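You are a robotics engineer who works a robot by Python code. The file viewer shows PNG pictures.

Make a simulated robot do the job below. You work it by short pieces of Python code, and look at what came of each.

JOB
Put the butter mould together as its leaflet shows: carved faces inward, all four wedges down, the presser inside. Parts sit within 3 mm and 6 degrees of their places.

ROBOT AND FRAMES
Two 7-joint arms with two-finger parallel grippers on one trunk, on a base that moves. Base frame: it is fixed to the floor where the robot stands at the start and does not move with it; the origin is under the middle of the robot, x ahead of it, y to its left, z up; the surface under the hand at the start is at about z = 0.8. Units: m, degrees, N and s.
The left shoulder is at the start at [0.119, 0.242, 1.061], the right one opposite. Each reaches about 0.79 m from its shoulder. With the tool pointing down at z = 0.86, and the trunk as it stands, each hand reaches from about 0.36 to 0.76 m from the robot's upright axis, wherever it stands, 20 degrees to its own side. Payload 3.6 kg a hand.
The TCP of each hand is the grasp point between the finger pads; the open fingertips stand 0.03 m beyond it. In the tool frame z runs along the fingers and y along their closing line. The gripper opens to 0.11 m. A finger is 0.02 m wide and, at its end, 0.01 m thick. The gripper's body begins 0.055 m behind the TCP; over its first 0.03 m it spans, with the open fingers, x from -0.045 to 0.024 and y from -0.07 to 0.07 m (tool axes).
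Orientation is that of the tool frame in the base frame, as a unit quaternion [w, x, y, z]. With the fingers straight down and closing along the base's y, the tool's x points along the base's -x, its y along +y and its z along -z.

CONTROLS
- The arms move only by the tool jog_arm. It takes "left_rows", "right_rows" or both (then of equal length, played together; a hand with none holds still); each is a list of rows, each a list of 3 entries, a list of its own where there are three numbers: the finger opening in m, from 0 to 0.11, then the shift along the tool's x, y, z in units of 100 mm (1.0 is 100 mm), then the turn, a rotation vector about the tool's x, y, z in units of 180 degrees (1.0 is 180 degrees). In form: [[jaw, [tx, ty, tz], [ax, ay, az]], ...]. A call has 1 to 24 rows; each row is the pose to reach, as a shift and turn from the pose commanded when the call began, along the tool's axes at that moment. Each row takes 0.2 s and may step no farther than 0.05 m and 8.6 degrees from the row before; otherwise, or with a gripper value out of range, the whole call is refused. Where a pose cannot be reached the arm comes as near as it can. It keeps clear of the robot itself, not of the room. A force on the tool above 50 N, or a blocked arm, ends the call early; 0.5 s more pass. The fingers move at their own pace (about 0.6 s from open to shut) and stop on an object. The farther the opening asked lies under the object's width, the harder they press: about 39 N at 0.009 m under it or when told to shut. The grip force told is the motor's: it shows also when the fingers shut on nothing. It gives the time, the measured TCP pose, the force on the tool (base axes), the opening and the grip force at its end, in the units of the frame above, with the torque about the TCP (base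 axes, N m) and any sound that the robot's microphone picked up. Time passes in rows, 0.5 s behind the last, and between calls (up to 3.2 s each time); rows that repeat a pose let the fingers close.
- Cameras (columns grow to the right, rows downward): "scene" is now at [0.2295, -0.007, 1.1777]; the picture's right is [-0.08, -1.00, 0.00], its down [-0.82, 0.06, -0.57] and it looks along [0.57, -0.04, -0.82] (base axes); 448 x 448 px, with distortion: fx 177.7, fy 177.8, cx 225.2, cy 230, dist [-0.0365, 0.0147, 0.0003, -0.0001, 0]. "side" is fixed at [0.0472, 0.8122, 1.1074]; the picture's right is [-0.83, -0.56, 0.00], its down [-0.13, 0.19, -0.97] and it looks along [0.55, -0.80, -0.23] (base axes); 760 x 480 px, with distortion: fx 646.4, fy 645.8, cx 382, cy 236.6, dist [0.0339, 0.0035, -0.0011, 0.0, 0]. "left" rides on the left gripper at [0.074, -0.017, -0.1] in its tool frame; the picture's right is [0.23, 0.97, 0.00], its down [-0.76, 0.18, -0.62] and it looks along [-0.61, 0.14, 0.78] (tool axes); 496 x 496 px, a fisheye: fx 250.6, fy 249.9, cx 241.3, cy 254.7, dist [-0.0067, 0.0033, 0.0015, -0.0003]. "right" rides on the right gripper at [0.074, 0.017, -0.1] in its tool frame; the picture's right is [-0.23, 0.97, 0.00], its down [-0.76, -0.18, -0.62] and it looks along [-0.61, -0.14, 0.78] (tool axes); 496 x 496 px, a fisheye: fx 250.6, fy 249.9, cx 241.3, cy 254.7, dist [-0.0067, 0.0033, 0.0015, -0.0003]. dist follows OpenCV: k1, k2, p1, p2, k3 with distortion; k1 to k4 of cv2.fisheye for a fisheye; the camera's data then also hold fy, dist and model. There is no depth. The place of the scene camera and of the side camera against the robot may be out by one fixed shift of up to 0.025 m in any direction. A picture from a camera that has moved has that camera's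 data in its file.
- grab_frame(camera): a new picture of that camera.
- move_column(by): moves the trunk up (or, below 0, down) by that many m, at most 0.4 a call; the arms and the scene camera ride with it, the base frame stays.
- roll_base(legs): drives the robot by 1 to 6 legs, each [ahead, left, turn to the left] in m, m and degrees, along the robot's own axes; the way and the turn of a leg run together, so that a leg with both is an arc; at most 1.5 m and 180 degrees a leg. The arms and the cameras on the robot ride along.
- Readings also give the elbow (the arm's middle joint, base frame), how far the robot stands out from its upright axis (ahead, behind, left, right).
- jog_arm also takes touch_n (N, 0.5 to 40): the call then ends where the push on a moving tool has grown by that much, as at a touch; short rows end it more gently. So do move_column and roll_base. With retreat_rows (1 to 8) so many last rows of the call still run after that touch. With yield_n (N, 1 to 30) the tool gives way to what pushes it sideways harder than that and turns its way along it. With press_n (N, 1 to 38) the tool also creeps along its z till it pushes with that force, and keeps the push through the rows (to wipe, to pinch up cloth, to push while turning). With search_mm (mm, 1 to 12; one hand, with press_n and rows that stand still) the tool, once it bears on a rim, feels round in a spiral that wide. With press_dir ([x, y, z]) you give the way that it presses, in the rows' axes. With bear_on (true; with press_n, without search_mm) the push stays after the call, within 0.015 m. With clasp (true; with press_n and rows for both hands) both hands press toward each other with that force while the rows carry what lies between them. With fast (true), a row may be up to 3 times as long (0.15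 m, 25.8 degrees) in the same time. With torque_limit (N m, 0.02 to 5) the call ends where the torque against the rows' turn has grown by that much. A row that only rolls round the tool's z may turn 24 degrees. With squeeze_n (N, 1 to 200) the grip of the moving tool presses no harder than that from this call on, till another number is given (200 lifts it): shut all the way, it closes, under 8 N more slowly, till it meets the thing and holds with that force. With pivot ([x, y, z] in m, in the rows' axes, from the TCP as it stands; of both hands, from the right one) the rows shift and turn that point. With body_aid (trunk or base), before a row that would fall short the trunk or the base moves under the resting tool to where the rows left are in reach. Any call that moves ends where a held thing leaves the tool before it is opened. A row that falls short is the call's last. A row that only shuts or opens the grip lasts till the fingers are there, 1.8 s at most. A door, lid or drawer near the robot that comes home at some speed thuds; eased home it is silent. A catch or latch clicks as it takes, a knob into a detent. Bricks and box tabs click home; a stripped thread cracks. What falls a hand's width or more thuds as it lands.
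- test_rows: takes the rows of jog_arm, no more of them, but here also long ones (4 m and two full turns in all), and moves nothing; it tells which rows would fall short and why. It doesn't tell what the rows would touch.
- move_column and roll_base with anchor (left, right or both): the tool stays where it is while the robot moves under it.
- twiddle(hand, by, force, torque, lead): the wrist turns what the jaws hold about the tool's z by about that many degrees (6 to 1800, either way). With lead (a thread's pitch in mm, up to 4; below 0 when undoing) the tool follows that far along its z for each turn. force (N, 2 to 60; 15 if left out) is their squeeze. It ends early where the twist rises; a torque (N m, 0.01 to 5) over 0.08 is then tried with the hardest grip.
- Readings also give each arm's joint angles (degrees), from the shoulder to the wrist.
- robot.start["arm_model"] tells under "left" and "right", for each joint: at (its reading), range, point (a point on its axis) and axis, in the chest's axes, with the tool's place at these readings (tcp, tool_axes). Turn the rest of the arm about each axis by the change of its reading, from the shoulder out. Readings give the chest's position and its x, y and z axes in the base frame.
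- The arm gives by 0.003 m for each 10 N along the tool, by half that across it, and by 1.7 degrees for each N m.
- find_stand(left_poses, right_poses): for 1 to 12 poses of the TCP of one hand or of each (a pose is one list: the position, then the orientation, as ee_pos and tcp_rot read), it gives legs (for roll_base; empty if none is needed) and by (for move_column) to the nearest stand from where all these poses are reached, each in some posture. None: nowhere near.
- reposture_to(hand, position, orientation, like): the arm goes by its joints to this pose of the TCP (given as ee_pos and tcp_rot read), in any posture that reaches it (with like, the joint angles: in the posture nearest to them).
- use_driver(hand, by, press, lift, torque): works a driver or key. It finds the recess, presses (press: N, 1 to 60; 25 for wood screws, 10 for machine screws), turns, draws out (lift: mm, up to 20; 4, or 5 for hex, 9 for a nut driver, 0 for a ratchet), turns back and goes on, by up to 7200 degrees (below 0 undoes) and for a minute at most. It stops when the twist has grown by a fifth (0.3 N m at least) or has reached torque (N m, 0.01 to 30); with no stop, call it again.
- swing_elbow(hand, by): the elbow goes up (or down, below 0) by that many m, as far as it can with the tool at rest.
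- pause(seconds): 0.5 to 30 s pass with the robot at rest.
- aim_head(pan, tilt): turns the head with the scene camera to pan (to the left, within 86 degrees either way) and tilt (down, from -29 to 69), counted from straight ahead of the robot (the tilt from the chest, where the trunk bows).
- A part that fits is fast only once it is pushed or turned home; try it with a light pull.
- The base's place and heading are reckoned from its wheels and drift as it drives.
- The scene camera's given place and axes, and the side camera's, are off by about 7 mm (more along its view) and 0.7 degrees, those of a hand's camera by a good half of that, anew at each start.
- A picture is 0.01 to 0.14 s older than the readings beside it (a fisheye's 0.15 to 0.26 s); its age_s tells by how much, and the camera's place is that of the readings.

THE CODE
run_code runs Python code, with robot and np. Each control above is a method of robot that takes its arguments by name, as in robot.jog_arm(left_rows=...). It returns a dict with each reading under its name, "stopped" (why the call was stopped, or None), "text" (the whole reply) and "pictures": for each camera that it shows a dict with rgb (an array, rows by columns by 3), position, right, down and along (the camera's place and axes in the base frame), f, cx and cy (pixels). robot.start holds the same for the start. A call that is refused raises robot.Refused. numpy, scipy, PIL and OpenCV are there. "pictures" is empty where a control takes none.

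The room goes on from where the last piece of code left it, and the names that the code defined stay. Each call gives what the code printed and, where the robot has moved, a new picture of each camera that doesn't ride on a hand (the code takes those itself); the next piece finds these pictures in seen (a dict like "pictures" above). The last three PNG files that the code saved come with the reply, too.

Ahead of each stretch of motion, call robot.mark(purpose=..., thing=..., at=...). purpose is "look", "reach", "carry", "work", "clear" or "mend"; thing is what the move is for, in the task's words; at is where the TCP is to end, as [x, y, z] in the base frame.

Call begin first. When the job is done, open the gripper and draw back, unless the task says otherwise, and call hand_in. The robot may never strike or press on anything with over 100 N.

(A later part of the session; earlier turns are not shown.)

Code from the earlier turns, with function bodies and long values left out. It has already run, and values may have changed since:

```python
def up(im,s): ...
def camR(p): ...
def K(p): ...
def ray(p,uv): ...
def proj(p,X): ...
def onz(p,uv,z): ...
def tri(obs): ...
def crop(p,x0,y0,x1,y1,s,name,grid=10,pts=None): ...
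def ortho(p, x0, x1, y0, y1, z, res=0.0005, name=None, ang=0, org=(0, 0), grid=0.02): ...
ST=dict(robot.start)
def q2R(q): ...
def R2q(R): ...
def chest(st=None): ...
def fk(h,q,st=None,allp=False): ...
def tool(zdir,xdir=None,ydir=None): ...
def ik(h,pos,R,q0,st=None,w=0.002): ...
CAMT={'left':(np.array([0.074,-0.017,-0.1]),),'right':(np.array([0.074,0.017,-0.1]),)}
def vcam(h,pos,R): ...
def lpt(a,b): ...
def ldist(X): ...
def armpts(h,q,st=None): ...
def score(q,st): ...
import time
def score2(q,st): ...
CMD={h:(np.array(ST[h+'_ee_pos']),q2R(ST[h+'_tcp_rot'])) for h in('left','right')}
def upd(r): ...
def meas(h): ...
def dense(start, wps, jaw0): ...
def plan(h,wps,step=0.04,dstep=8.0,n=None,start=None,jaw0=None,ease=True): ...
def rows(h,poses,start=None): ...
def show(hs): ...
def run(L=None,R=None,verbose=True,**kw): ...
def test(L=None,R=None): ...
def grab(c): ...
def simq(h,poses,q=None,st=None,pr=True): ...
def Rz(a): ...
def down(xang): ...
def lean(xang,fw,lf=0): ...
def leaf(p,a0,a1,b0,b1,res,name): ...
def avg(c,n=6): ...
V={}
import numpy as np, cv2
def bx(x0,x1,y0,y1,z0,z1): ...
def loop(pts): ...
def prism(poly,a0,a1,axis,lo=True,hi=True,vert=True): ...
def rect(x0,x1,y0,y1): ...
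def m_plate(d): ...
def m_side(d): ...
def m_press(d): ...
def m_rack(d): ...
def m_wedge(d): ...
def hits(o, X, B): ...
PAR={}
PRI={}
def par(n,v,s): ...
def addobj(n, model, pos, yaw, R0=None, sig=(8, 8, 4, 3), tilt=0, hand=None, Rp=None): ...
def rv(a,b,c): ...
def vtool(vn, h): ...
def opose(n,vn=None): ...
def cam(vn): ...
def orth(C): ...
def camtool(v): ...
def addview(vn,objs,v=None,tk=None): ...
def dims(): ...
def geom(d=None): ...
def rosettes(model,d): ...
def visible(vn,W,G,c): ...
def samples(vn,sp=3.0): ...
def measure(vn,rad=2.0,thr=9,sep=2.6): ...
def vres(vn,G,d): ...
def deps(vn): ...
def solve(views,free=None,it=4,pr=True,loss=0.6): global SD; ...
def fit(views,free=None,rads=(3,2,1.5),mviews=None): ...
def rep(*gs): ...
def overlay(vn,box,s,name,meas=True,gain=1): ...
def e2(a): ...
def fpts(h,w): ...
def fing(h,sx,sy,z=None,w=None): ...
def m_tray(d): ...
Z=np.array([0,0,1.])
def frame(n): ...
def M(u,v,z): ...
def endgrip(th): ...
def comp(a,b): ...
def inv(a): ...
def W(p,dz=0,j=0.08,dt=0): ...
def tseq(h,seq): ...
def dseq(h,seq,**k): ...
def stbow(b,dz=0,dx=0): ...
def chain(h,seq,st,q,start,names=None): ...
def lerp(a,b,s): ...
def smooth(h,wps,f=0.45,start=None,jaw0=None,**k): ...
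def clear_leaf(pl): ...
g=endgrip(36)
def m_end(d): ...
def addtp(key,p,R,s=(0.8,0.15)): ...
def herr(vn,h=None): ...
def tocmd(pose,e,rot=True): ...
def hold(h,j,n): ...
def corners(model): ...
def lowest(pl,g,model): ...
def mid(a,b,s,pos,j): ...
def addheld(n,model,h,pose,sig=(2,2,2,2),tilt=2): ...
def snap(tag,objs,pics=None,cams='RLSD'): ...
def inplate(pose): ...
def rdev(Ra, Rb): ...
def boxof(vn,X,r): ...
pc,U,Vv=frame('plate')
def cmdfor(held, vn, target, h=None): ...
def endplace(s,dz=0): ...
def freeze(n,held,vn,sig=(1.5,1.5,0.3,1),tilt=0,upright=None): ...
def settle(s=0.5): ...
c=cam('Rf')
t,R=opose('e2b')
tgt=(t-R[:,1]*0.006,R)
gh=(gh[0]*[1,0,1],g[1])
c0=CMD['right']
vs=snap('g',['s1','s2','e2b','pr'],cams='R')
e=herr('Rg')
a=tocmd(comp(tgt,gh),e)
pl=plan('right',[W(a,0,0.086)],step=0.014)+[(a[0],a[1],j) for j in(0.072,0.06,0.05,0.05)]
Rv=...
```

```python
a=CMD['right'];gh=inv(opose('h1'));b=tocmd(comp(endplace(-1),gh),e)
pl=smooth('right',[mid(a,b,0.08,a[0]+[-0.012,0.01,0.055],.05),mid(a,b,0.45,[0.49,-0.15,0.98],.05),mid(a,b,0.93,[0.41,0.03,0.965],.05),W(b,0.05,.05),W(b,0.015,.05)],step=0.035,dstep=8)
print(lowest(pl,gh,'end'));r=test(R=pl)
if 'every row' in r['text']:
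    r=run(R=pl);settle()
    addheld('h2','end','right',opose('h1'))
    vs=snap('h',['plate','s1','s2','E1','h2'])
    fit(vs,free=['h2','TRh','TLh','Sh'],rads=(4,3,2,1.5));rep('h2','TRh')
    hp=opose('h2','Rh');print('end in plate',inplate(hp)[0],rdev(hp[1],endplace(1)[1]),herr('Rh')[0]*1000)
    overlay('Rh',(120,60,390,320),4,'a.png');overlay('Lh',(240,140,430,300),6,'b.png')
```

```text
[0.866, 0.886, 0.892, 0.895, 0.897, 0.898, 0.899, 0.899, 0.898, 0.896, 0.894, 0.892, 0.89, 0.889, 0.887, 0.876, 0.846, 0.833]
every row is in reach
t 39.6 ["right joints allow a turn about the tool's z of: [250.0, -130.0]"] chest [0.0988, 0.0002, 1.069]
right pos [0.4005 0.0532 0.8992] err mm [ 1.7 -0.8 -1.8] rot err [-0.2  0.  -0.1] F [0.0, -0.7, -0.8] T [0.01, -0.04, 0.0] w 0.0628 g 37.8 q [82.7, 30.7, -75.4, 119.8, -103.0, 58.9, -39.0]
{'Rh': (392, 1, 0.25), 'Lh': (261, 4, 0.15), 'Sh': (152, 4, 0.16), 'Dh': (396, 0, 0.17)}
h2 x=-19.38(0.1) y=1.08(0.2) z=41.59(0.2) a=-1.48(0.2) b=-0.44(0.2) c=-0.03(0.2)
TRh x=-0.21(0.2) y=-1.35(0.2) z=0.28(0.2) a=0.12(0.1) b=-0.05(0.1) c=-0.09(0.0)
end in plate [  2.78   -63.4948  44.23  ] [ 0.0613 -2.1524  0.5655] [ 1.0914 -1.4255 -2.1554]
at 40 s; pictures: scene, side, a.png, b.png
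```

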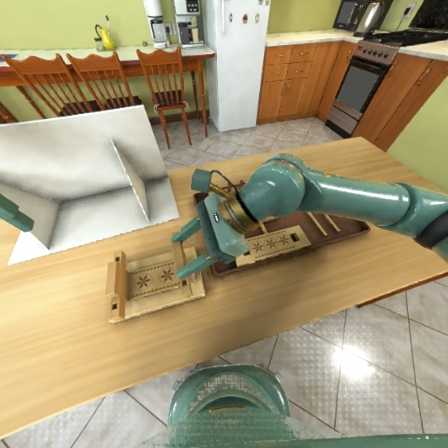

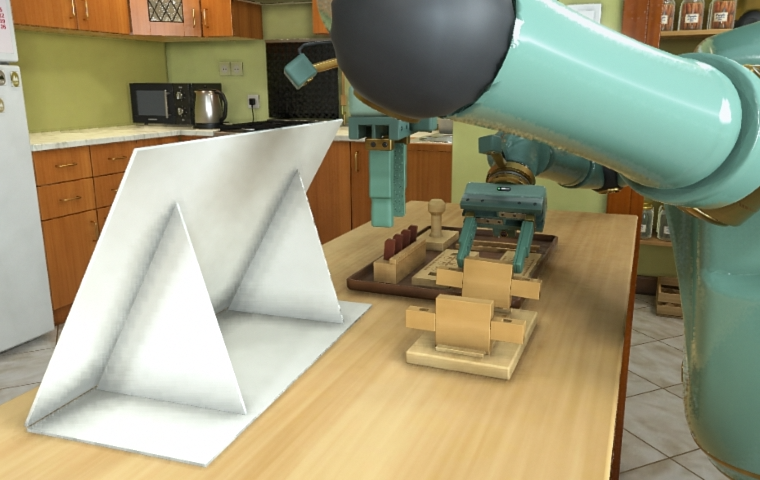

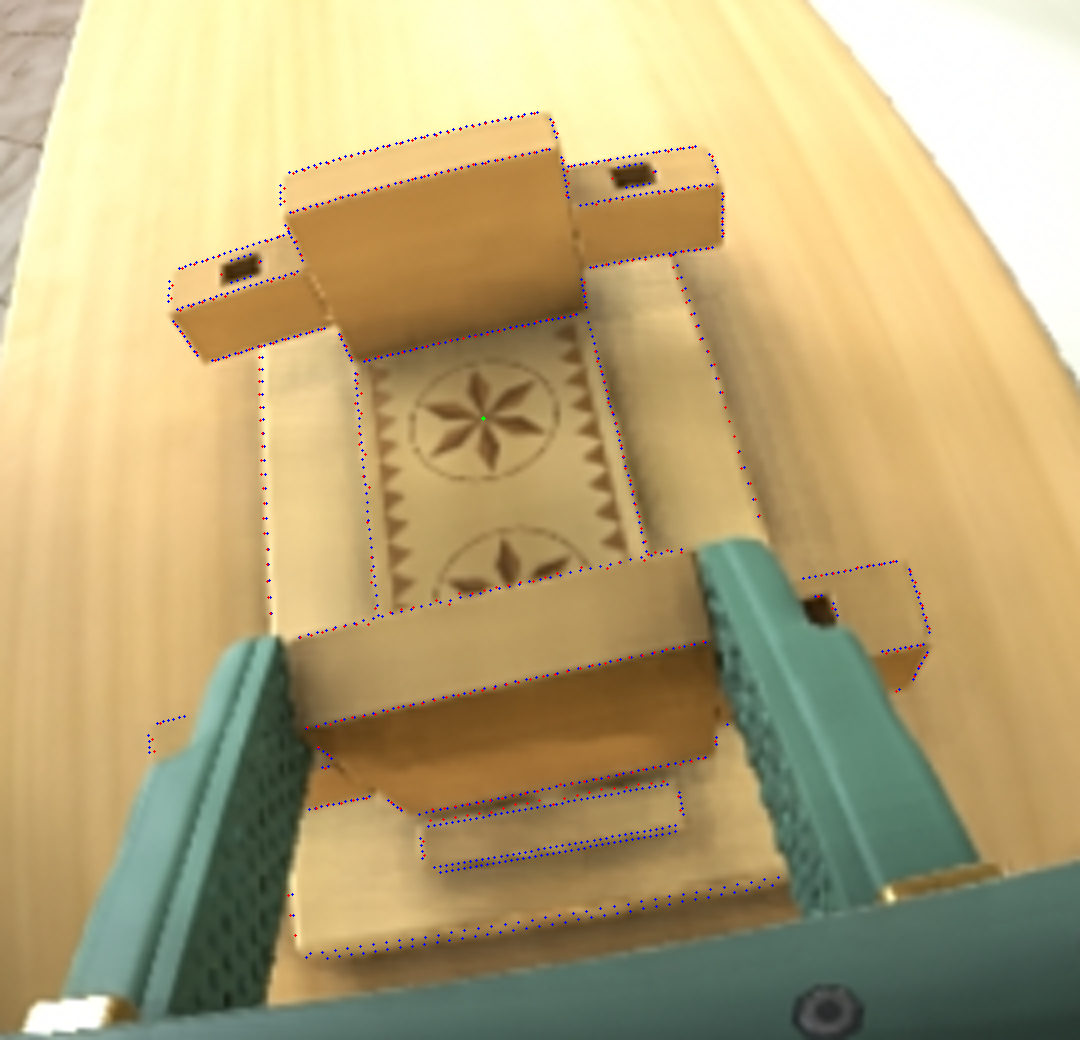

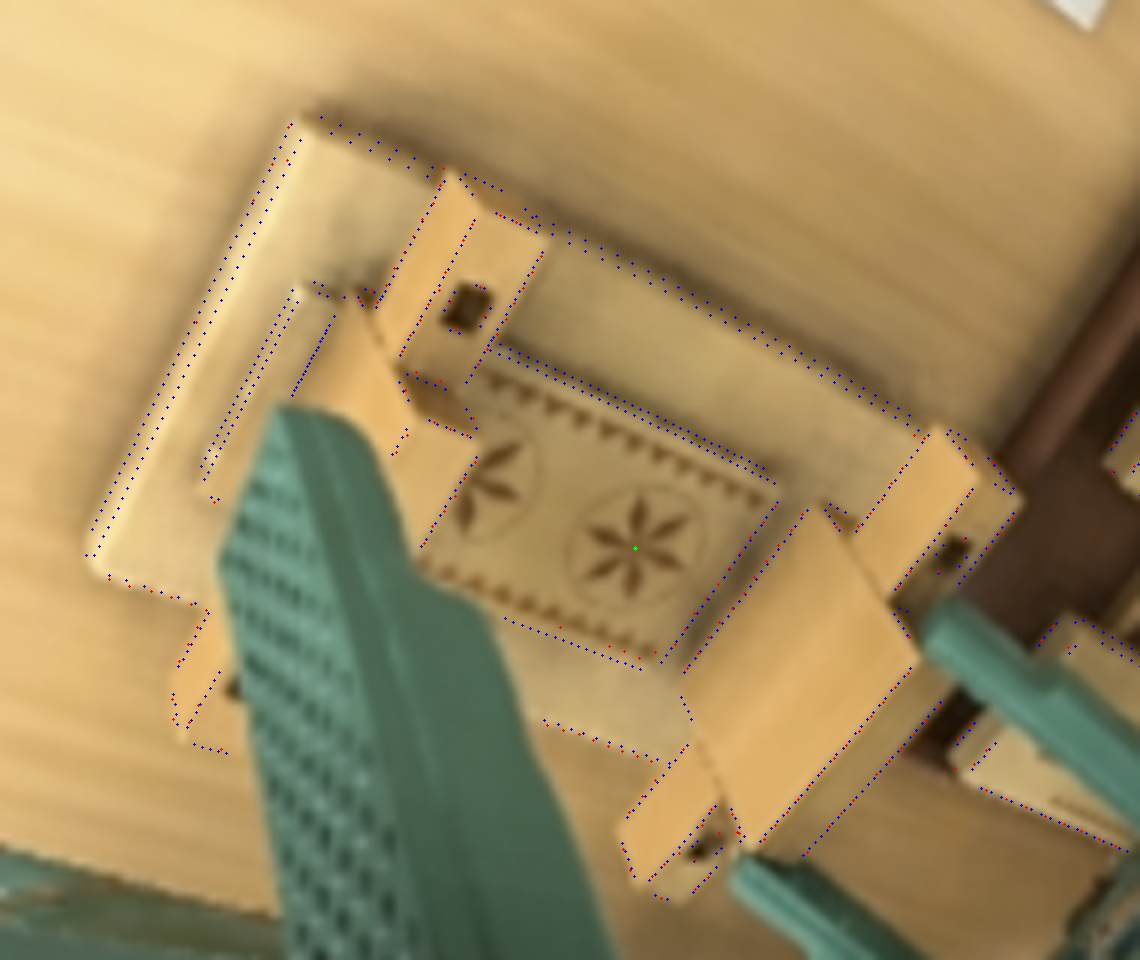

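```python
p1=cmdfor('h2','Rh',endplace(-1,6.5));p2=cmdfor('h2','Rh',endplace(-1,-2))
pl=plan('right',[W(p1,0,.05)],step=0.004,dstep=1.2,ease=False)+plan('right',[W(p2,0,.05)],step=0.003,start=p1,ease=False)
r=run(R=pl,touch_n=4);settle()
vs=snap('i',['plate','s1','s2','E1','h2'])
fit(vs,free=['h2','TRi','TLi','Si'],rads=(3,2,1.5));rep('h2','TRi')
hp=opose('h2','Ri');print('end in plate',inplate(hp)[0],rdev(hp[1],endplace(1)[1]),herr('Ri')[0]*1000)
overlay('Ri',(120,60,390,320),4,'a.png');overlay('Di',(390,250,560,390),7,'b.png')
```

```text
STOPPED stopped in row 5 (right hand): the force on the tool changed by as much as was asked; the commanded pose now lies on the row's line, as far along as the tool got
t 42.0 ["right joints allow a turn about the tool's z of: [250.0, -130.0]", "stopped in row 5 (right hand): the force on the tool changed by as much as was asked; the commanded pose now lies on the row's line, as far along as the tool got"] chest [0.0989, 0.0001, 1.069]
right pos [0.3975 0.0548 0.886 ] err mm [0. 0. 0.] rot err [0. 0. 0.] F [0.2, -1.1, -0.3] T [-0.06, -0.05, 0.01] w 0.0628 g 37.8 q [81.4, 30.4, -76.1, 118.9, -102.8, 58.7, -38.7]
{'Ri': (365, 1, 0.24), 'Li': (236, 4, 0.16), 'Si': (149, 5, 0.18), 'Di': (405, 1, 0.17)}
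h2 x=-19.48(0.2) y=0.90(0.2) z=41.43(0.3) a=-1.44(0.2) b=-0.46(0.2) c=-0.32(0.3)
TRi x=-0.31(0.2) y=-0.30(0.3) z=-0.37(0.3) a=0.14(0.1) b=-0.09(0.1) c=-0.05(0.0)
end in plate [ -0.2574 -62.3861  32.2224] [-0.2643  0.1594  0.022 ] [ 0.6471 -1.2672  0.824 ]
at 42 s; pictures: scene, side, a.png, b.png
```

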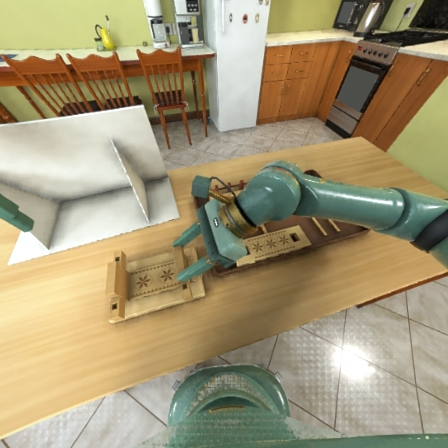

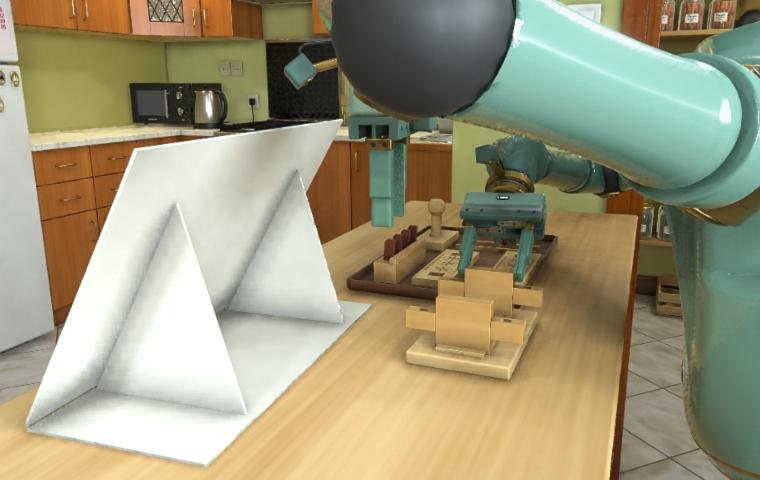

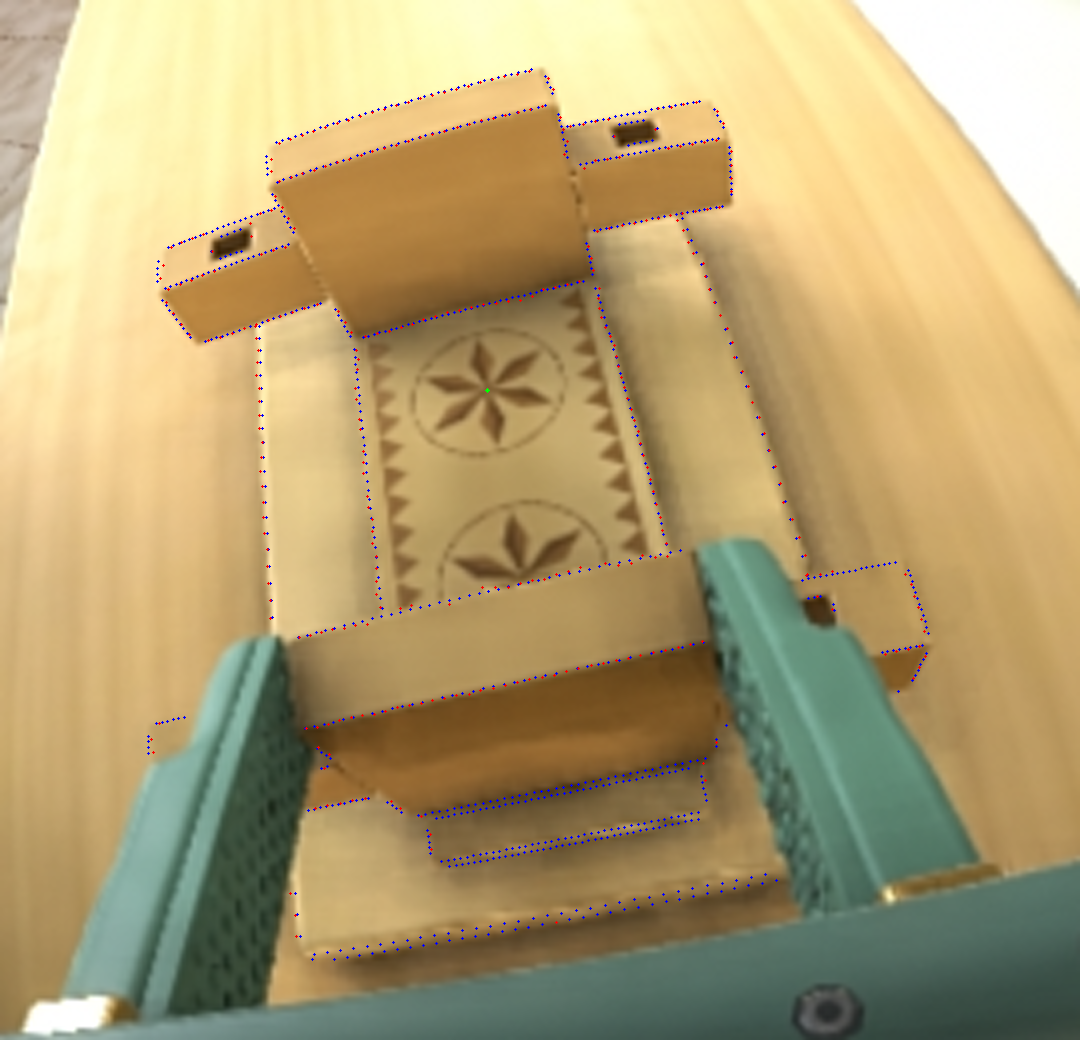

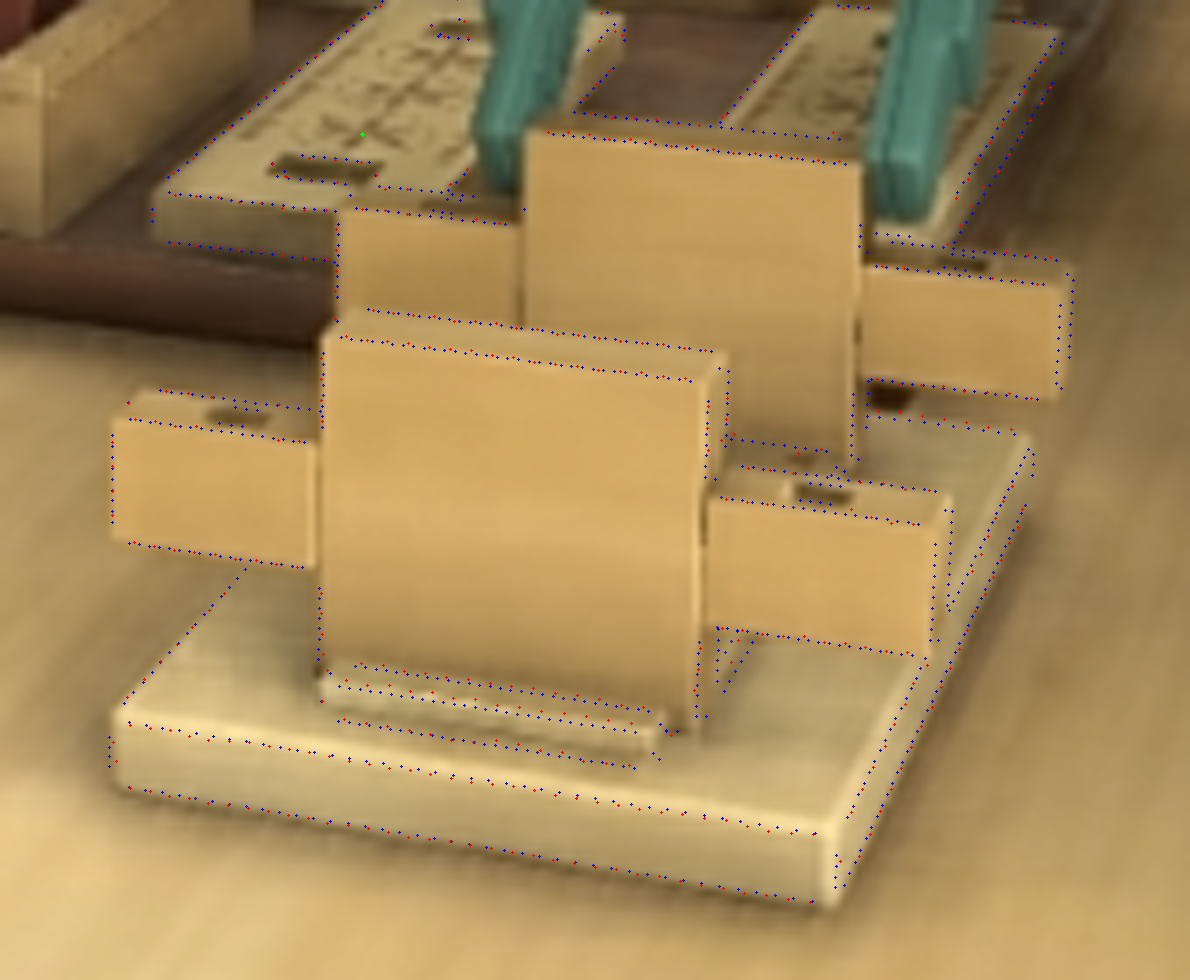

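```python
freeze('E2','h2','Ri',upright=endplace(-1)[1],tilt=0.3)
b=CMD['right']
def sidegrip(y,depth):
    # tool pose in the lying board's frame; depth = fingertips under its upper face (mm)
    return np.array([0,y,PAR['D.sT']/2-depth+30])/1000,down(90)
gs=sidegrip(-24,14);a=comp(opose('s2'),gs)
out=hold('right',0.08,2)+plan('right',[W(b,0.03,0.085,0.015)],step=0.02,jaw0=0.08,ease=False)
st0=out[-1][:2]
pl=smooth('right',[mid(b,a,0.35,[0.45,-0.02,0.955],.08),W(a,0.085,0.078),W(a,0.04,0.078)],step=0.035,dstep=8,start=st0,jaw0=0.085)
simq('right',out+pl);r=test(R=out+pl)
if 'every row' in r['text']:
    robot.mark(purpose='clear',thing='second end board',at=out[-1][0].tolist())
    run(R=out,verbose=False)
    robot.mark(purpose='reach',thing='first side board',at=a[0].tolist())
    run(R=pl);settle()
    vs=snap('j',['plate','s1','s2','E1','E2','pr','rack'])
    V['Lj']['skip']=['pr','rack']
    fit(vs,free=['TRj','TLj','Sj','E1','E2'],rads=(3,2,1.5));rep('TRj');print(herr('Rj')[0]*1000)
    for n in('E1','E2'): print(n,inplate(opose(n))[0],rdev(opose(n)[1],endplace(1)[1]))
    overlay('Rj',(0,0,496,330),2.6,'a.png')
    t,R=opose('s2');ortho(cam('Rj'),-0.08,0.07,-0.10,0.10,0.8135,0.0002,'b.png',ang=PAR['s2.a'],org=t[:2],grid=0.01)
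```

```text
right n 14 end q [ 115.   26. -101.   95. -113.   99.  -66.] min [  81.   26. -101.   95. -113.   59.  -67.] max [118.  34. -73. 121. -97. 102. -38.] err [0. 0.]
every row is in reach
t 46.9 ["right joints allow a turn about the tool's z of: [260.0, -110.0]"] chest [0.0989, 0.0002, 1.069]
right pos [ 0.5431 -0.1014  0.8795] err mm [-0.7 -1.6 -1.5] rot err [ 0.3  0.2 -0.1] F [-0.7, 0.2, -0.5] T [-0.01, 0.01, 0.01] w 0.0789 g 0.2 q [114.3, 26.5, -100.4, 95.1, -113.2, 99.3, -65.6]
{'Rj': (501, 5, 0.29), 'Lj': (280, 7, 0.15), 'Sj': (261, 7, 0.14), 'Dj': (528, 5, 0.2)}
TRj x=-1.46(0.1) y=0.62(0.1) z=1.25(0.1) a=-0.18(0.1) b=0.01(0.1) c=0.17(0.0)
[-0.4082 -0.775  -0.8331]
E1 [-0.1636 63.4164 32.1038] [ 0.0019 -0.0147  0.1958]
E2 [ -0.2855 -61.8714  32.0824] [-0.0565 -0.0054 -0.0024]
at 47 s; pictures: scene, side, a.png, b.png
```

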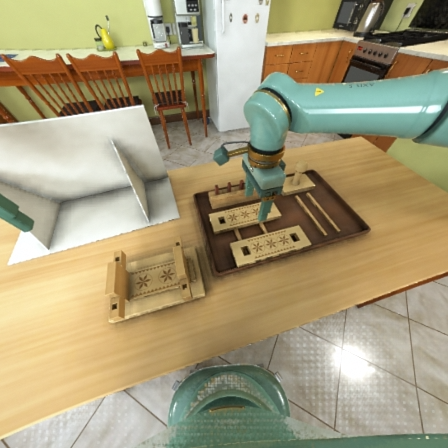

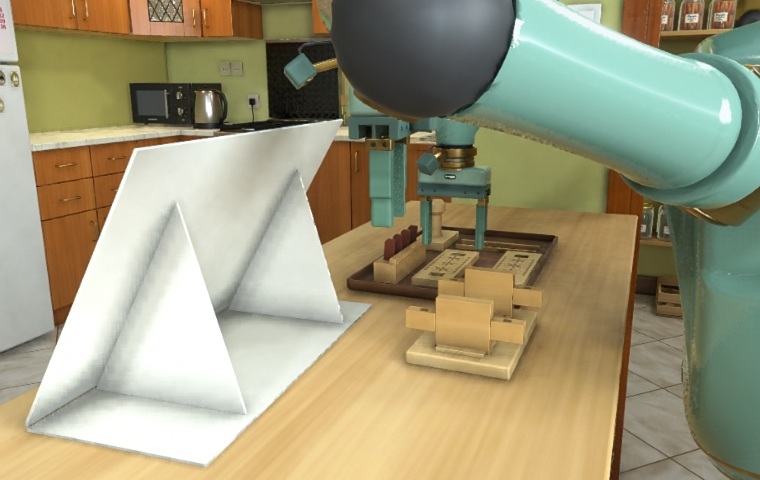

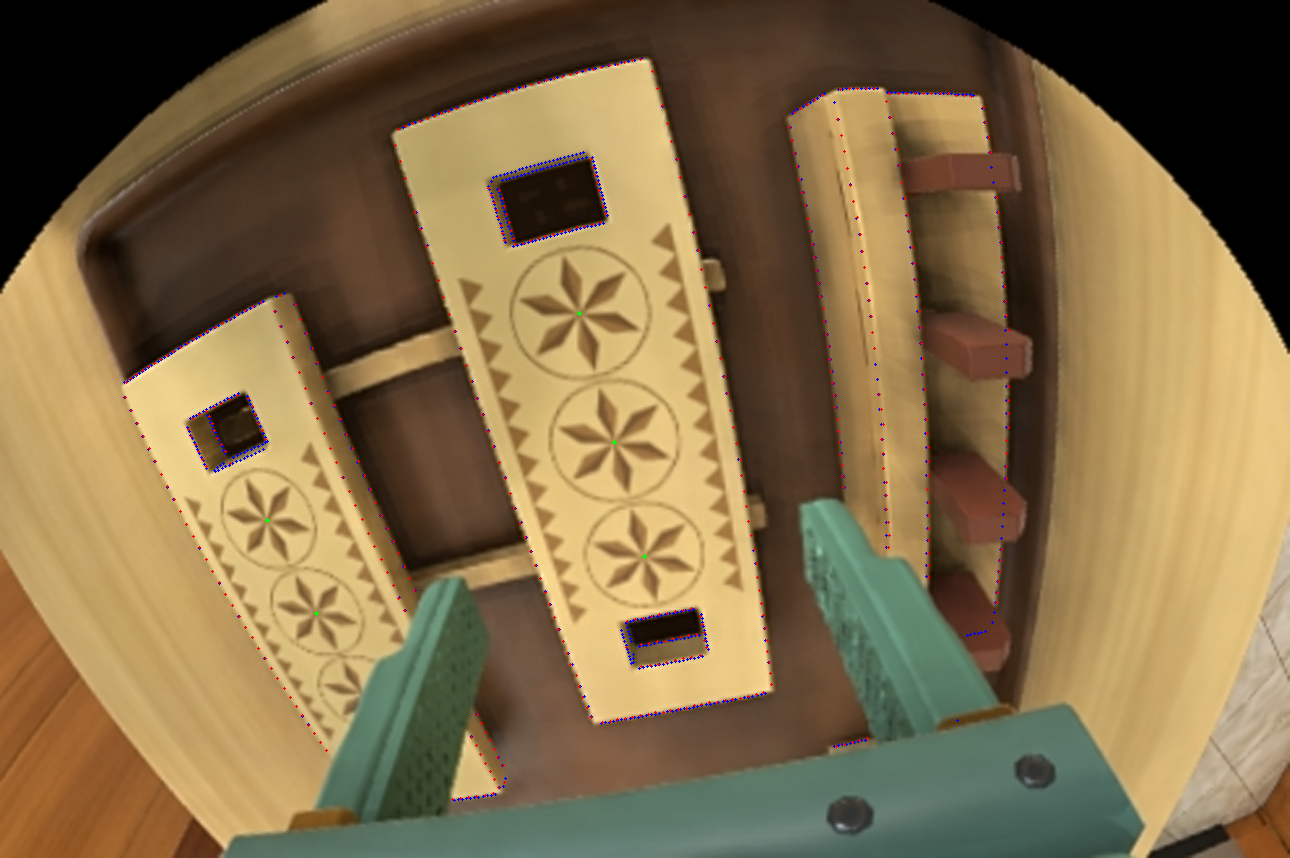

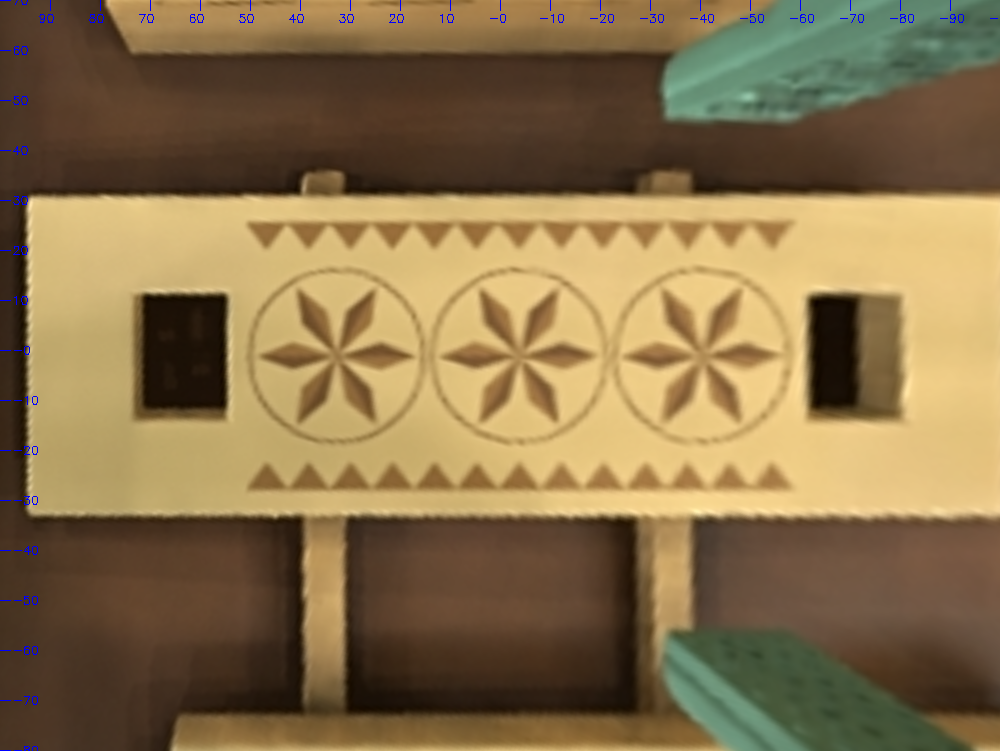

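```python
gs=sidegrip(-18,14);e=herr('Rj');a=tocmd(comp(opose('s2'),gs),e)
pl=smooth('right',[W(a,0.022,0.076),W(a,0,0.074)],step=0.016)+[(a[0],a[1],j) for j in(0.062,0.048,0.048)]
robot.mark(purpose='reach',thing='first side board',at=a[0].tolist())
run(R=pl)
def hopose(cen,tilt):
    s,c=np.sin(np.radians(tilt)),np.cos(np.radians(tilt))
    n=-(Vv*c-Z*s);y=U
    return np.array(cen),np.array([np.cross(y,n),y,n]).T
def leftgrip(y,lean=0):
    # tool in the board's frame; the board's -x edge is up after the turn
    s,c=np.sin(np.radians(lean)),np.cos(np.radians(lean))
    R=tool([c,s,0],xdir=[-s,c,0]);return np.array([-PAR['D.sH']/2+0,y,0])/1000,R
HO=hopose([0.45,0.01,0.965],25);print(HO[1])
hr=comp(HO,gs);gl=leftgrip(11);hl=comp(HO,gl);print(hr,hl)
a=CMD['right']
plR=[W(a,dz,0.048) for dz in(0.004,0.012,0.026)]
plR+=smooth('right',[mid(a,hr,0.05,a[0]+[-0.005,0.005,0.075],.048),mid(a,hr,0.6,[0.48,-0.05,0.985],.048),W(hr,0,.048)],step=0.03,dstep=7.5,start=plR[-1][:2],jaw0=.048)
l0=CMD['left']
plL=smooth('left',[mid(l0,hl,0.3,[0.40,0.22,1.05],.04),W(hl,0,0.04,0.06)],step=0.03,n=len(plR))
print(lowest(plR,gs,'side'));simq('right',plR);clear_leaf(plL);test(L=plL,R=plR)
print(fk('right',simq('right',plR,pr=False)[-1],allp=True)[2])
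```

```text
t 49.6 ["right joints allow a turn about the tool's z of: [260.0, -110.0]"] chest [0.0989, 0.0002, 1.069]
right pos [ 0.5423 -0.0944  0.8414] err mm [-0.6 -1.2 -0.4] rot err [-0.1  0.2 -0.2] F [-0.2, -0.5, 0.2] T [-0.02, 0.0, 0.02] w 0.0589 g 38.9 q [110.4, 24.7, -101.9, 94.2, -115.6, 96.1, -62.8]
[[ 0.0924  0.9758  0.1981]
 [-0.4124  0.2186 -0.8844]
 [-0.9063  0.      0.4226]]
(array([ 0.4367, -0.0131,  0.9741]), array([[ 0.9758,  0.0924, -0.1981],
       [ 0.2186, -0.4124,  0.8844],
       [-0.    , -0.9063, -0.4226]])) (array([0.458 , 0.0247, 0.9919]), array([[ 0.9758,  0.1981,  0.0924],
       [ 0.2186, -0.8844, -0.4124],
       [ 0.    ,  0.4226, -0.9063]]))
[0.818, 0.826, 0.84, 0.857, 0.878, 0.886, 0.892, 0.897, 0.903, 0.908, 0.914, 0.918, 0.923, 0.926, 0.928, 0.93, 0.932, 0.934, 0.936]
right n 19 end q [ 83.  43. -65. 117. -78.  61.  32.] min [  83.   25. -102.   90. -115.   61.  -65.] max [116.  43. -65. 117. -78. 107.  32.] err [0. 0.]
left n 19 end q [131.  37. -89. 115. 138. -84. -63.] min [ 131.   37. -105.  115.  138. -122.  -63.] max [145.  69. -89. 127. 158. -84. -59.] err [0. 0.]
leaflet clearance [0.064, 0.071, 0.078, 0.085, 0.091, 0.094, 0.097, 0.098, 0.099, 0.099, 0.099, 0.098, 0.097, 0.096, 0.095, 0.094, 0.092, 0.091, 0.091]
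every row is in reach
[[ 0.1174 -0.1734  1.0639]
 [ 0.1174 -0.2415  1.0639]
 [ 0.1813 -0.3047  1.0376]
 [ 0.3514 -0.4328  0.9811]
 [ 0.4093 -0.3581  1.001 ]
 [ 0.4743 -0.1812  1.0544]
 [ 0.4634 -0.1325  1.0312]]
at 50 s; pictures: scene, side
```

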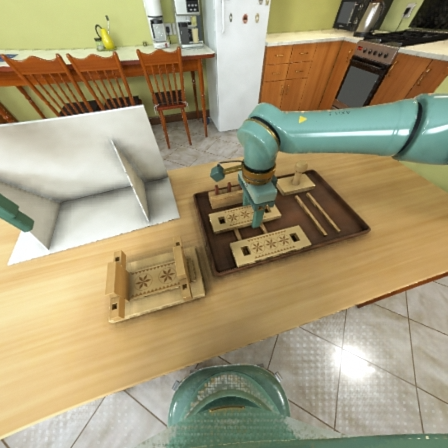

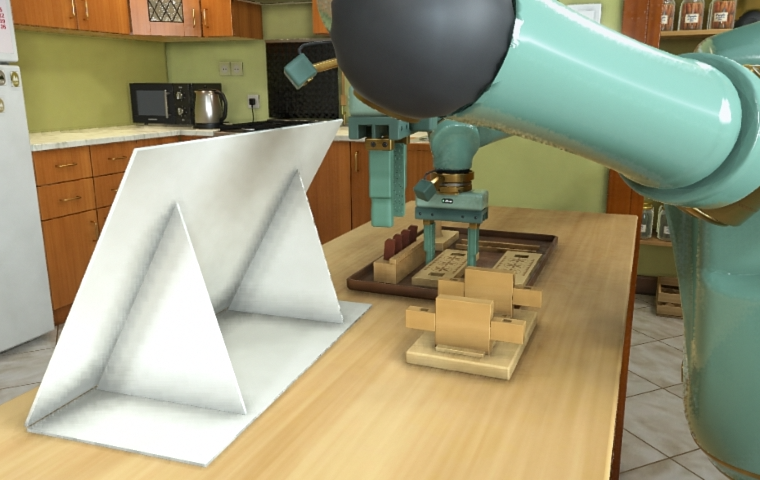

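```python
def boxpts(x0,x1,y0,y1,z0,z1,s=0.012):
    g_=[np.linspace(a,b,max(2,int((b-a)/s)+1)) for a,b in((x0,x1),(y0,y1),(z0,z1))]
    return np.array(np.meshgrid(*g_)).reshape(3,-1).T
def handpts(h,p):
    w=max(p[2],0.01)/2;cy=CAMT[h][0][1]
    X=np.vstack([boxpts(-.01,.01,w,w+.018,-.055,.03),boxpts(-.01,.01,-w-.018,-w,-.055,.03),boxpts(-.045,.026,-.07,.07,-.11,-.055),boxpts(.062,.10,cy-.018,cy+.018,-.13,-.092),boxpts(-.04,.04,-.04,.04,-.22,-.11,.02)])
    return p[0]+X@p[1].T
from scipy.spatial import cKDTree
def mind(A,B): return round(float(cKDTree(A).query(B)[0].min()),3)
BP=boxpts(-.03,.03,-.092,.092,-.006,.006,.01)
def heldpts(p,g,P_=BP): q=comp(p,inv(g));return q[0]+P_@q[1].T
t,R=opose('rack');OBS=np.vstack([t+boxpts(-.019,.019,-.075,.075,-.03,.036)@R.T,pc+boxpts(-.068,.068,-.072,.072,0,.062)@opose('plate')[1].T])
print([mind(handpts('left',l),np.vstack([handpts('right',(r_[0],r_[1],.06)),heldpts(r_,gs)])) for l,r_ in zip(plL,plR)])
print([mind(OBS,heldpts(r_,gs)) for r_ in plR])
print('at handover',mind(handpts('left',W(hl,0,0.04)),handpts('right',W(hr,0,0.06))))
```

```text
[0.26, 0.249, 0.236, 0.222, 0.207, 0.197, 0.173, 0.151, 0.132, 0.115, 0.101, 0.09, 0.079, 0.065, 0.048, 0.034, 0.023, 0.016, 0.015]
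[0.031, 0.031, 0.032, 0.031, 0.033, 0.042, 0.052, 0.061, 0.07, 0.077, 0.084, 0.089, 0.092, 0.093, 0.091, 0.086, 0.081, 0.076, 0.075]
at handover 0.009
at 50 s; pictures: none, as the robot has not moved
```

```python
robot.mark(purpose='carry',thing='first side board',at=hr[0].tolist())
r=run(L=plL,R=plR);settle()
addheld('h3','side','right',inv(gs))
vs=snap('k',['plate','s1','E1','E2','h3','rack','pr'])
for vn in vs: V[vn]['skip']=['pr','rack']
fit(vs,free=['h3','TRk','TLk','Sk'],rads=(4,3,2,1.5));rep('h3','TRk','TLk');print(inv(gs)[0]*1000,herr('Rk')[0]*1000,herr('Lk')[0]*1000)
overlay('Rk',(0,0,496,330),2.4,'a.png');overlay('Lk',(0,0,496,330),2.4,'b.png')
```

```text
t 54.0 ["left joints allow a turn about the tool's z of: [160.0, -270.0]", "right joints allow a turn about the tool's z of: [220.0, -200.0]"] chest [0.0999, -0.0004, 1.0669]
left pos [0.4522 0.0479 1.0474] err mm [-0.2 -1.5  1.1] rot err [0.1 0.3 0.1] F [-0.3, -0.6, -0.2] T [0.03, 0.0, 0.0] w 0.0405 g 0.1 q [131.4, 36.5, -89.0, 115.1, 138.6, -84.0, -62.6]
right pos [ 0.4379 -0.0147  0.9735] err mm [ 1.2 -1.6 -0.6] rot err [0.1 0.3 0.2] F [0.9, -0.4, 0.6] T [-0.02, 0.01, 0.0] w 0.0589 g 38.7 q [82.9, 42.4, -63.7, 117.2, -78.4, 61.6, 31.9]
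{'Rk': (417, 3, 0.21), 'Lk': (361, 4, 0.26), 'Sk': (212, 5, 0.16), 'Dk': (473, 2, 0.19)}
h3 x=17.81(0.0) y=-0.10(0.0) z=23.55(0.1) a=-0.22(0.0) b=-0.25(0.2) c=0.28(0.1)
TRk x=1.11(0.2) y=-0.67(0.2) z=0.99(0.2) a=0.14(0.1) b=-0.01(0.1) c=0.05(0.1)
TLk x=-0.09(0.3) y=1.00(0.2) z=1.72(0.2) a=-0.05(0.0) b=0.00(0.1) c=-0.03(0.0)
[18.     -0.     21.6333] [ 1.4385 -2.5409  0.4352] [ 0.495  -0.1337  1.8255]
at 55 s; pictures: scene, side, a.png, b.png
```

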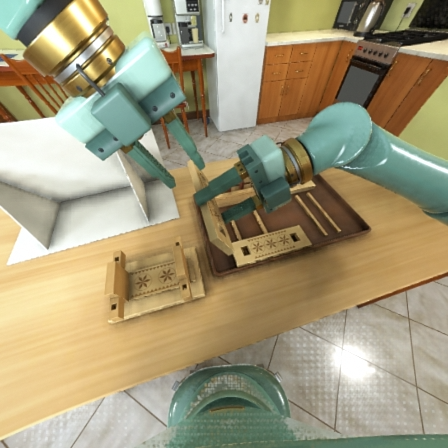

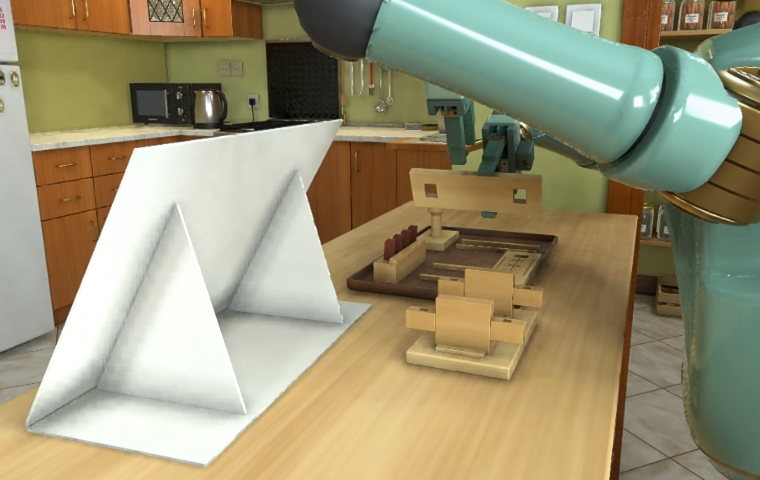

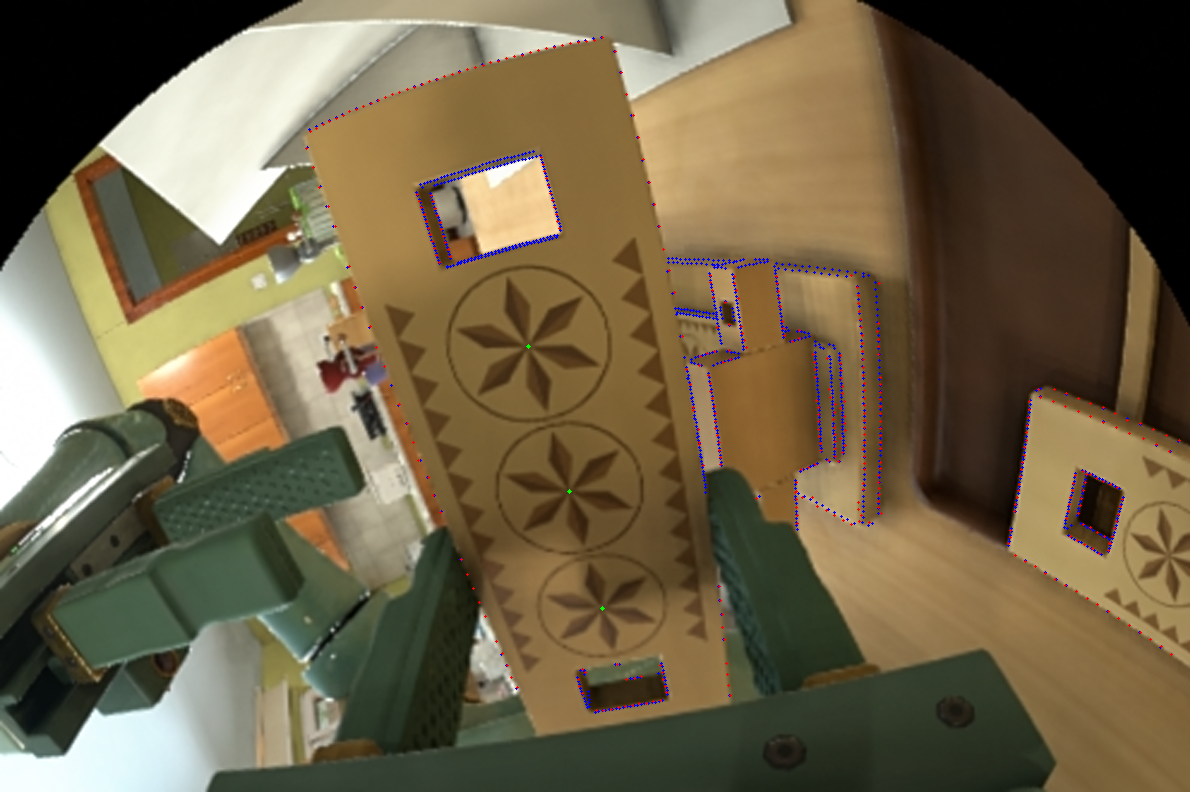

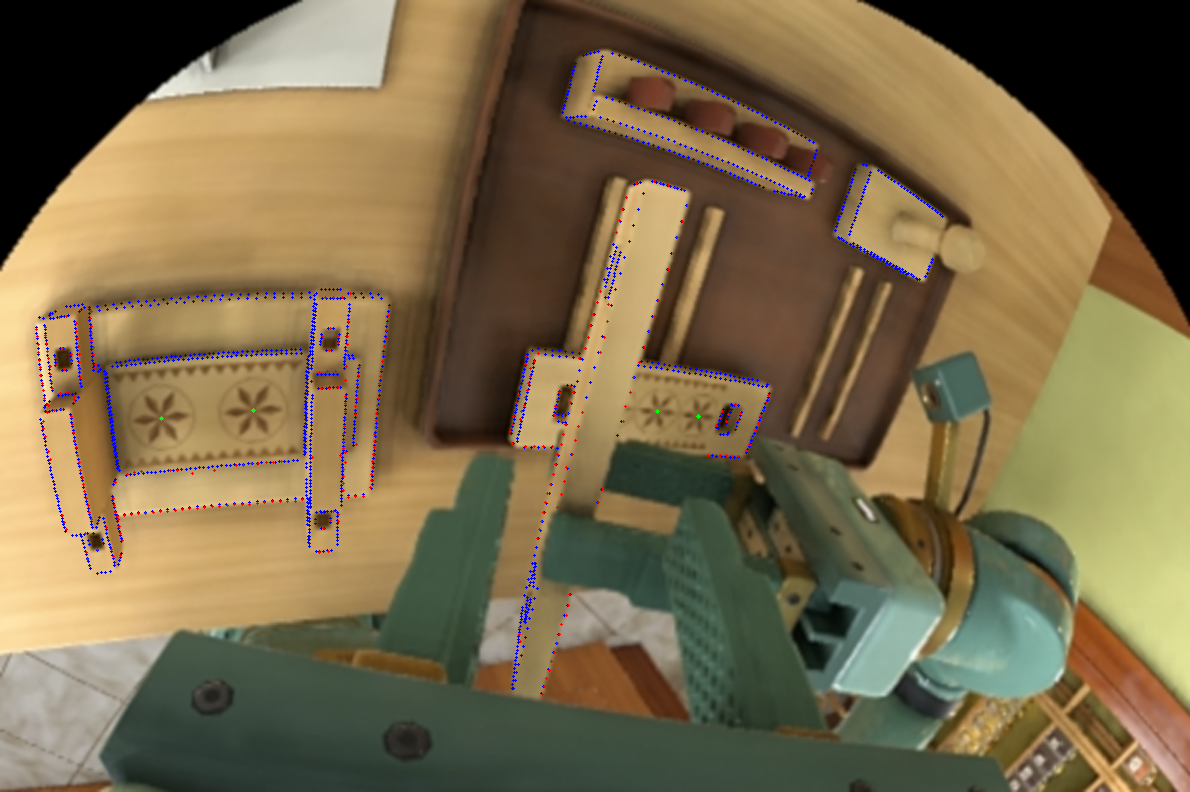

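```python
t0=time.time()
VS=['L0','R0','S0','D0','R1','Ra','Rf','Rg','Rh','Lh','Dh','Rj','Lj','Sj','Dj','Rk','Lk','Sk','Dk']
for n in('E1','E2'): PRI[n+'.z']=(PAR[n+'.z'],3)
fit(VS,rads=(1.5,));print(time.time()-t0)
rep('D','plate','s1','E1','E2','h3','rack','pr','left','right','bias','TRk','TLk','TRj','TRh','TRg','TL0','TR0')
pc,U,Vv=frame('plate')
for n in('E1','E2'): print(n,inplate(opose(n))[0],rdev(opose(n)[1],endplace(1)[1]))
B=opose('h3','Rk');hl=tocmd(comp(B,gl),herr('Lk'))
print(hl[0],(hl[0]-CMD['left'][0])@CMD['left'][1])
```

```text
{'L0': (484, 8, 0.14), 'R0': (512, 6, 0.14), 'S0': (338, 8, 0.14), 'D0': (513, 8, 0.2), 'R1': (643, 6, 0.2), 'Ra': (228, 0, 0.17), 'Rf': (453, 5, 0.16), 'Rg': (536, 2, 0.18), 'Rh': (393, 1, 0.22), 'Lh': (266, 4, 0.16), 'Dh': (396, 0, 0.14), 'Rj': (501, 5, 0.21), 'Lj': (282, 7, 0.15), 'Sj': (261, 7, 0.14), 'Dj': (528, 5, 0.17), 'Rk': (418, 3, 0.19), 'Lk': (361, 4, 0.24), 'Sk': (212, 5, 0.17), 'Dk': (473, 2, 0.17)}
17.58834147453308
D pL=189.28(0.3) pW=118.95(0.2) pH=11.32(0.1) cL=107.67(0.4) cW=61.74(0.2) cH=7.13(0.1) r0=72.14(0.3) r1=81.14(0.2) rW=54.49(0.6) rH=6.81(0.2) sL=183.69(0.2) sH=59.55(0.1) sT=11.33(0.1) mC=63.04(0.1) mW=17.74(0.1) mH=23.71(0.1) eW=62.96(0.2) eH=59.52(0.2) eT=15.21(0.1) tL=135.45(0.3) tH=21.85(0.1) qL=107.93(0.4) qW=61.36(0.4) qH=14.41(0.4) kL=148.28(1.1) kW=37.89(0.3) kH=31.74(0.5) kw=11.29(0.2) kh=7.26(0.5) wW=18.00(3.0) wT=8.00(3.0) wH=35.00(3.0) pR=25.53(0.1) sR=34.05(0.1) yL=405.00(5.0) yW=275.00(5.0) yH=13.00(2.0) yT=4.00(2.0) g0=43.29(0.2) g1=53.33(0.2) gW=8.18(0.3)
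plate x=379.28(0.3) y=136.47(0.3) z=814.12(0.4) a=12.63(0.1)
s1 x=444.22(0.3) y=-125.36(0.3) z=819.15(0.4) a=12.61(0.1)
E1 x=365.36(0.4) y=198.12(0.4) z=846.32(0.4) a=0.20(0.1) b=-0.07(0.2) c=-0.07(0.1)
E2 x=392.62(0.3) y=75.55(0.3) z=846.33(0.4) a=-0.03(0.2) b=-0.14(0.2) c=-0.06(0.2)
h3 x=17.99(0.3) y=-0.16(0.2) z=22.80(0.4) a=-0.21(0.1) b=-0.09(0.2) c=0.36(0.1)
rack x=617.51(0.4) y=-57.85(0.6) z=837.23(0.5) a=12.73(0.1)
pr x=662.25(0.6) y=-252.05(0.5) z=820.31(0.4) a=12.82(0.3)
left x=-4.26(0.4) y=-1.99(0.3) z=0.52(0.5) a=0.12(0.1) b=-0.14(0.1) c=0.09(0.1)
right x=2.40(0.3) y=-1.85(0.3) z=-2.11(0.4) a=-0.45(0.1) b=0.08(0.1) c=0.00(0.1)
bias left=0.16(0.0) right=0.11(0.0) scene=0.09(0.0) side=0.09(0.0)
TRk x=0.88(0.4) y=-0.10(0.4) z=0.76(0.3) a=0.06(0.1) b=-0.02(0.1) c=0.07(0.1)
TLk x=-0.16(0.4) y=0.42(0.4) z=1.00(0.4) a=-0.01(0.1) b=-0.04(0.1) c=0.02(0.1)
TRj x=-1.23(0.4) y=0.34(0.4) z=0.56(0.3) a=-0.14(0.1) b=-0.05(0.1) c=0.12(0.1)
TRh x=-0.22(0.4) y=-0.89(0.4) z=-0.25(0.4) a=0.10(0.1) b=-0.03(0.1) c=-0.11(0.1)
TRg x=0.78(0.5) y=-0.33(0.4) z=-0.53(0.3) a=-0.08(0.1) b=0.05(0.1) c=-0.02(0.1)
TL0 x=-0.39(0.6) y=1.66(0.5) z=-0.17(0.5) a=0.07(0.1) b=0.01(0.1) c=-0.01(0.1)
TR0 x=0.06(0.5) y=-0.06(0.5) z=-1.23(0.5) a=0.03(0.1) b=0.03(0.1) c=-0.07(0.1)
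E1 [-0.0999 63.2019 32.1974] [-0.0835 -0.0485  0.1952]
E2 [ -0.3093 -62.3655  32.2075] [-0.1476 -0.028  -0.0332]
[0.4584 0.0245 0.9907] [ 0.0003 -0.0003  0.0612]
at 55 s; pictures: none, as the robot has not moved
```

```python
pl=plan('left',[W(hl,0,0.032)],step=0.02)+[(hl[0],hl[1],j) for j in(0.018,0.0,0.0)]
robot.mark(purpose='reach',thing='first side board',at=hl[0].tolist())
run(L=pl);show(['right'])
if 0.007<ST['left_width']<0.014:
    b=CMD['right']
    out=hold('right',0.08,2)+plan('right',[W(b,0,0.08,0.07)],step=0.025,jaw0=0.08)
    robot.mark(purpose='clear',thing='first side board',at=out[-1][0].tolist())
    run(R=out);show(['left'])
    addheld('h4','side','left',inv(gl))
    vs=snap('l',['plate','s1','E1','E2','h4'])
    fit(vs,free=['h4','TRl','TLl','Sl'],rads=(4,3,2,1.5));rep('h4','TRl','TLl');print(inv(gl)[0]*1000)
    overlay('Rl',(0,0,496,330),2.4,'a.png');overlay('Ll',(0,0,496,330),2.4,'b.png')
```

```text
t 57.0 ["left joints allow a turn about the tool's z of: [160.0, -280.0]"] chest [0.1, -0.0005, 1.0669]
left pos [0.461  0.0236 0.9927] err mm [ 2.6 -0.9  2. ] rot err [-0.4  0.3  0.1] F [0.7, 1.8, -0.3] T [0.03, 0.0, -0.22] w 0.0115 g 39.1 q [124.1, 32.9, -91.0, 116.3, 126.9, -77.9, -61.4]
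right pos [ 0.4383 -0.0136  0.9744] err mm [ 1.6 -0.5  0.3] rot err [-0.   0.4  0.3] F [-0.4, 0.2, -0.5] T [0.0, 0.0, 0.22] w 0.0589 g 38.4 q [83.0, 42.3, -63.7, 117.2, -78.3, 61.8, 32.0]
t 58.8 ["right joints allow a turn about the tool's z of: [210.0, -190.0]"] chest [0.0999, -0.0006, 1.0669]
right pos [ 0.4495 -0.0768  1.0036] err mm [-1.1 -1.8 -0.1] rot err [-0.1  0.3 -0.3] F [-0.2, 0.2, -0.8] T [0.0, 0.03, -0.01] w 0.0801 g 0.1 q [83.8, 50.7, -58.2, 115.6, -71.2, 70.6, 23.1]
left pos [0.461  0.0236 0.9926] err mm [ 2.6 -0.9  1.9] rot err [-0.3  0.2  0.5] F [-0.2, 0.0, 0.3] T [0.04, -0.03, -0.02] w 0.0115 g 38.8 q [124.2, 32.9, -91.1, 116.4, 126.7, -77.8, -60.9]
{'Rl': (434, 3, 0.22), 'Ll': (423, 3, 0.24), 'Sl': (212, 5, 0.17), 'Dl': (475, 2, 0.16)}
h4 x=-12.01(0.1) y=-0.16(0.1) z=29.41(0.2) a=0.14(0.1) b=0.62(0.2) c=0.19(0.1)
TRl x=-1.33(0.2) y=2.39(0.2) z=-0.63(0.2) a=0.02(0.1) b=0.06(0.1) c=-0.04(0.1)
TLl x=0.53(0.2) y=0.73(0.2) z=1.93(0.2) a=0.01(0.0) b=0.01(0.1) c=-0.05(0.0)
[-11.       0.      29.7048]
at 59 s; pictures: scene, side, a.png, b.png
```

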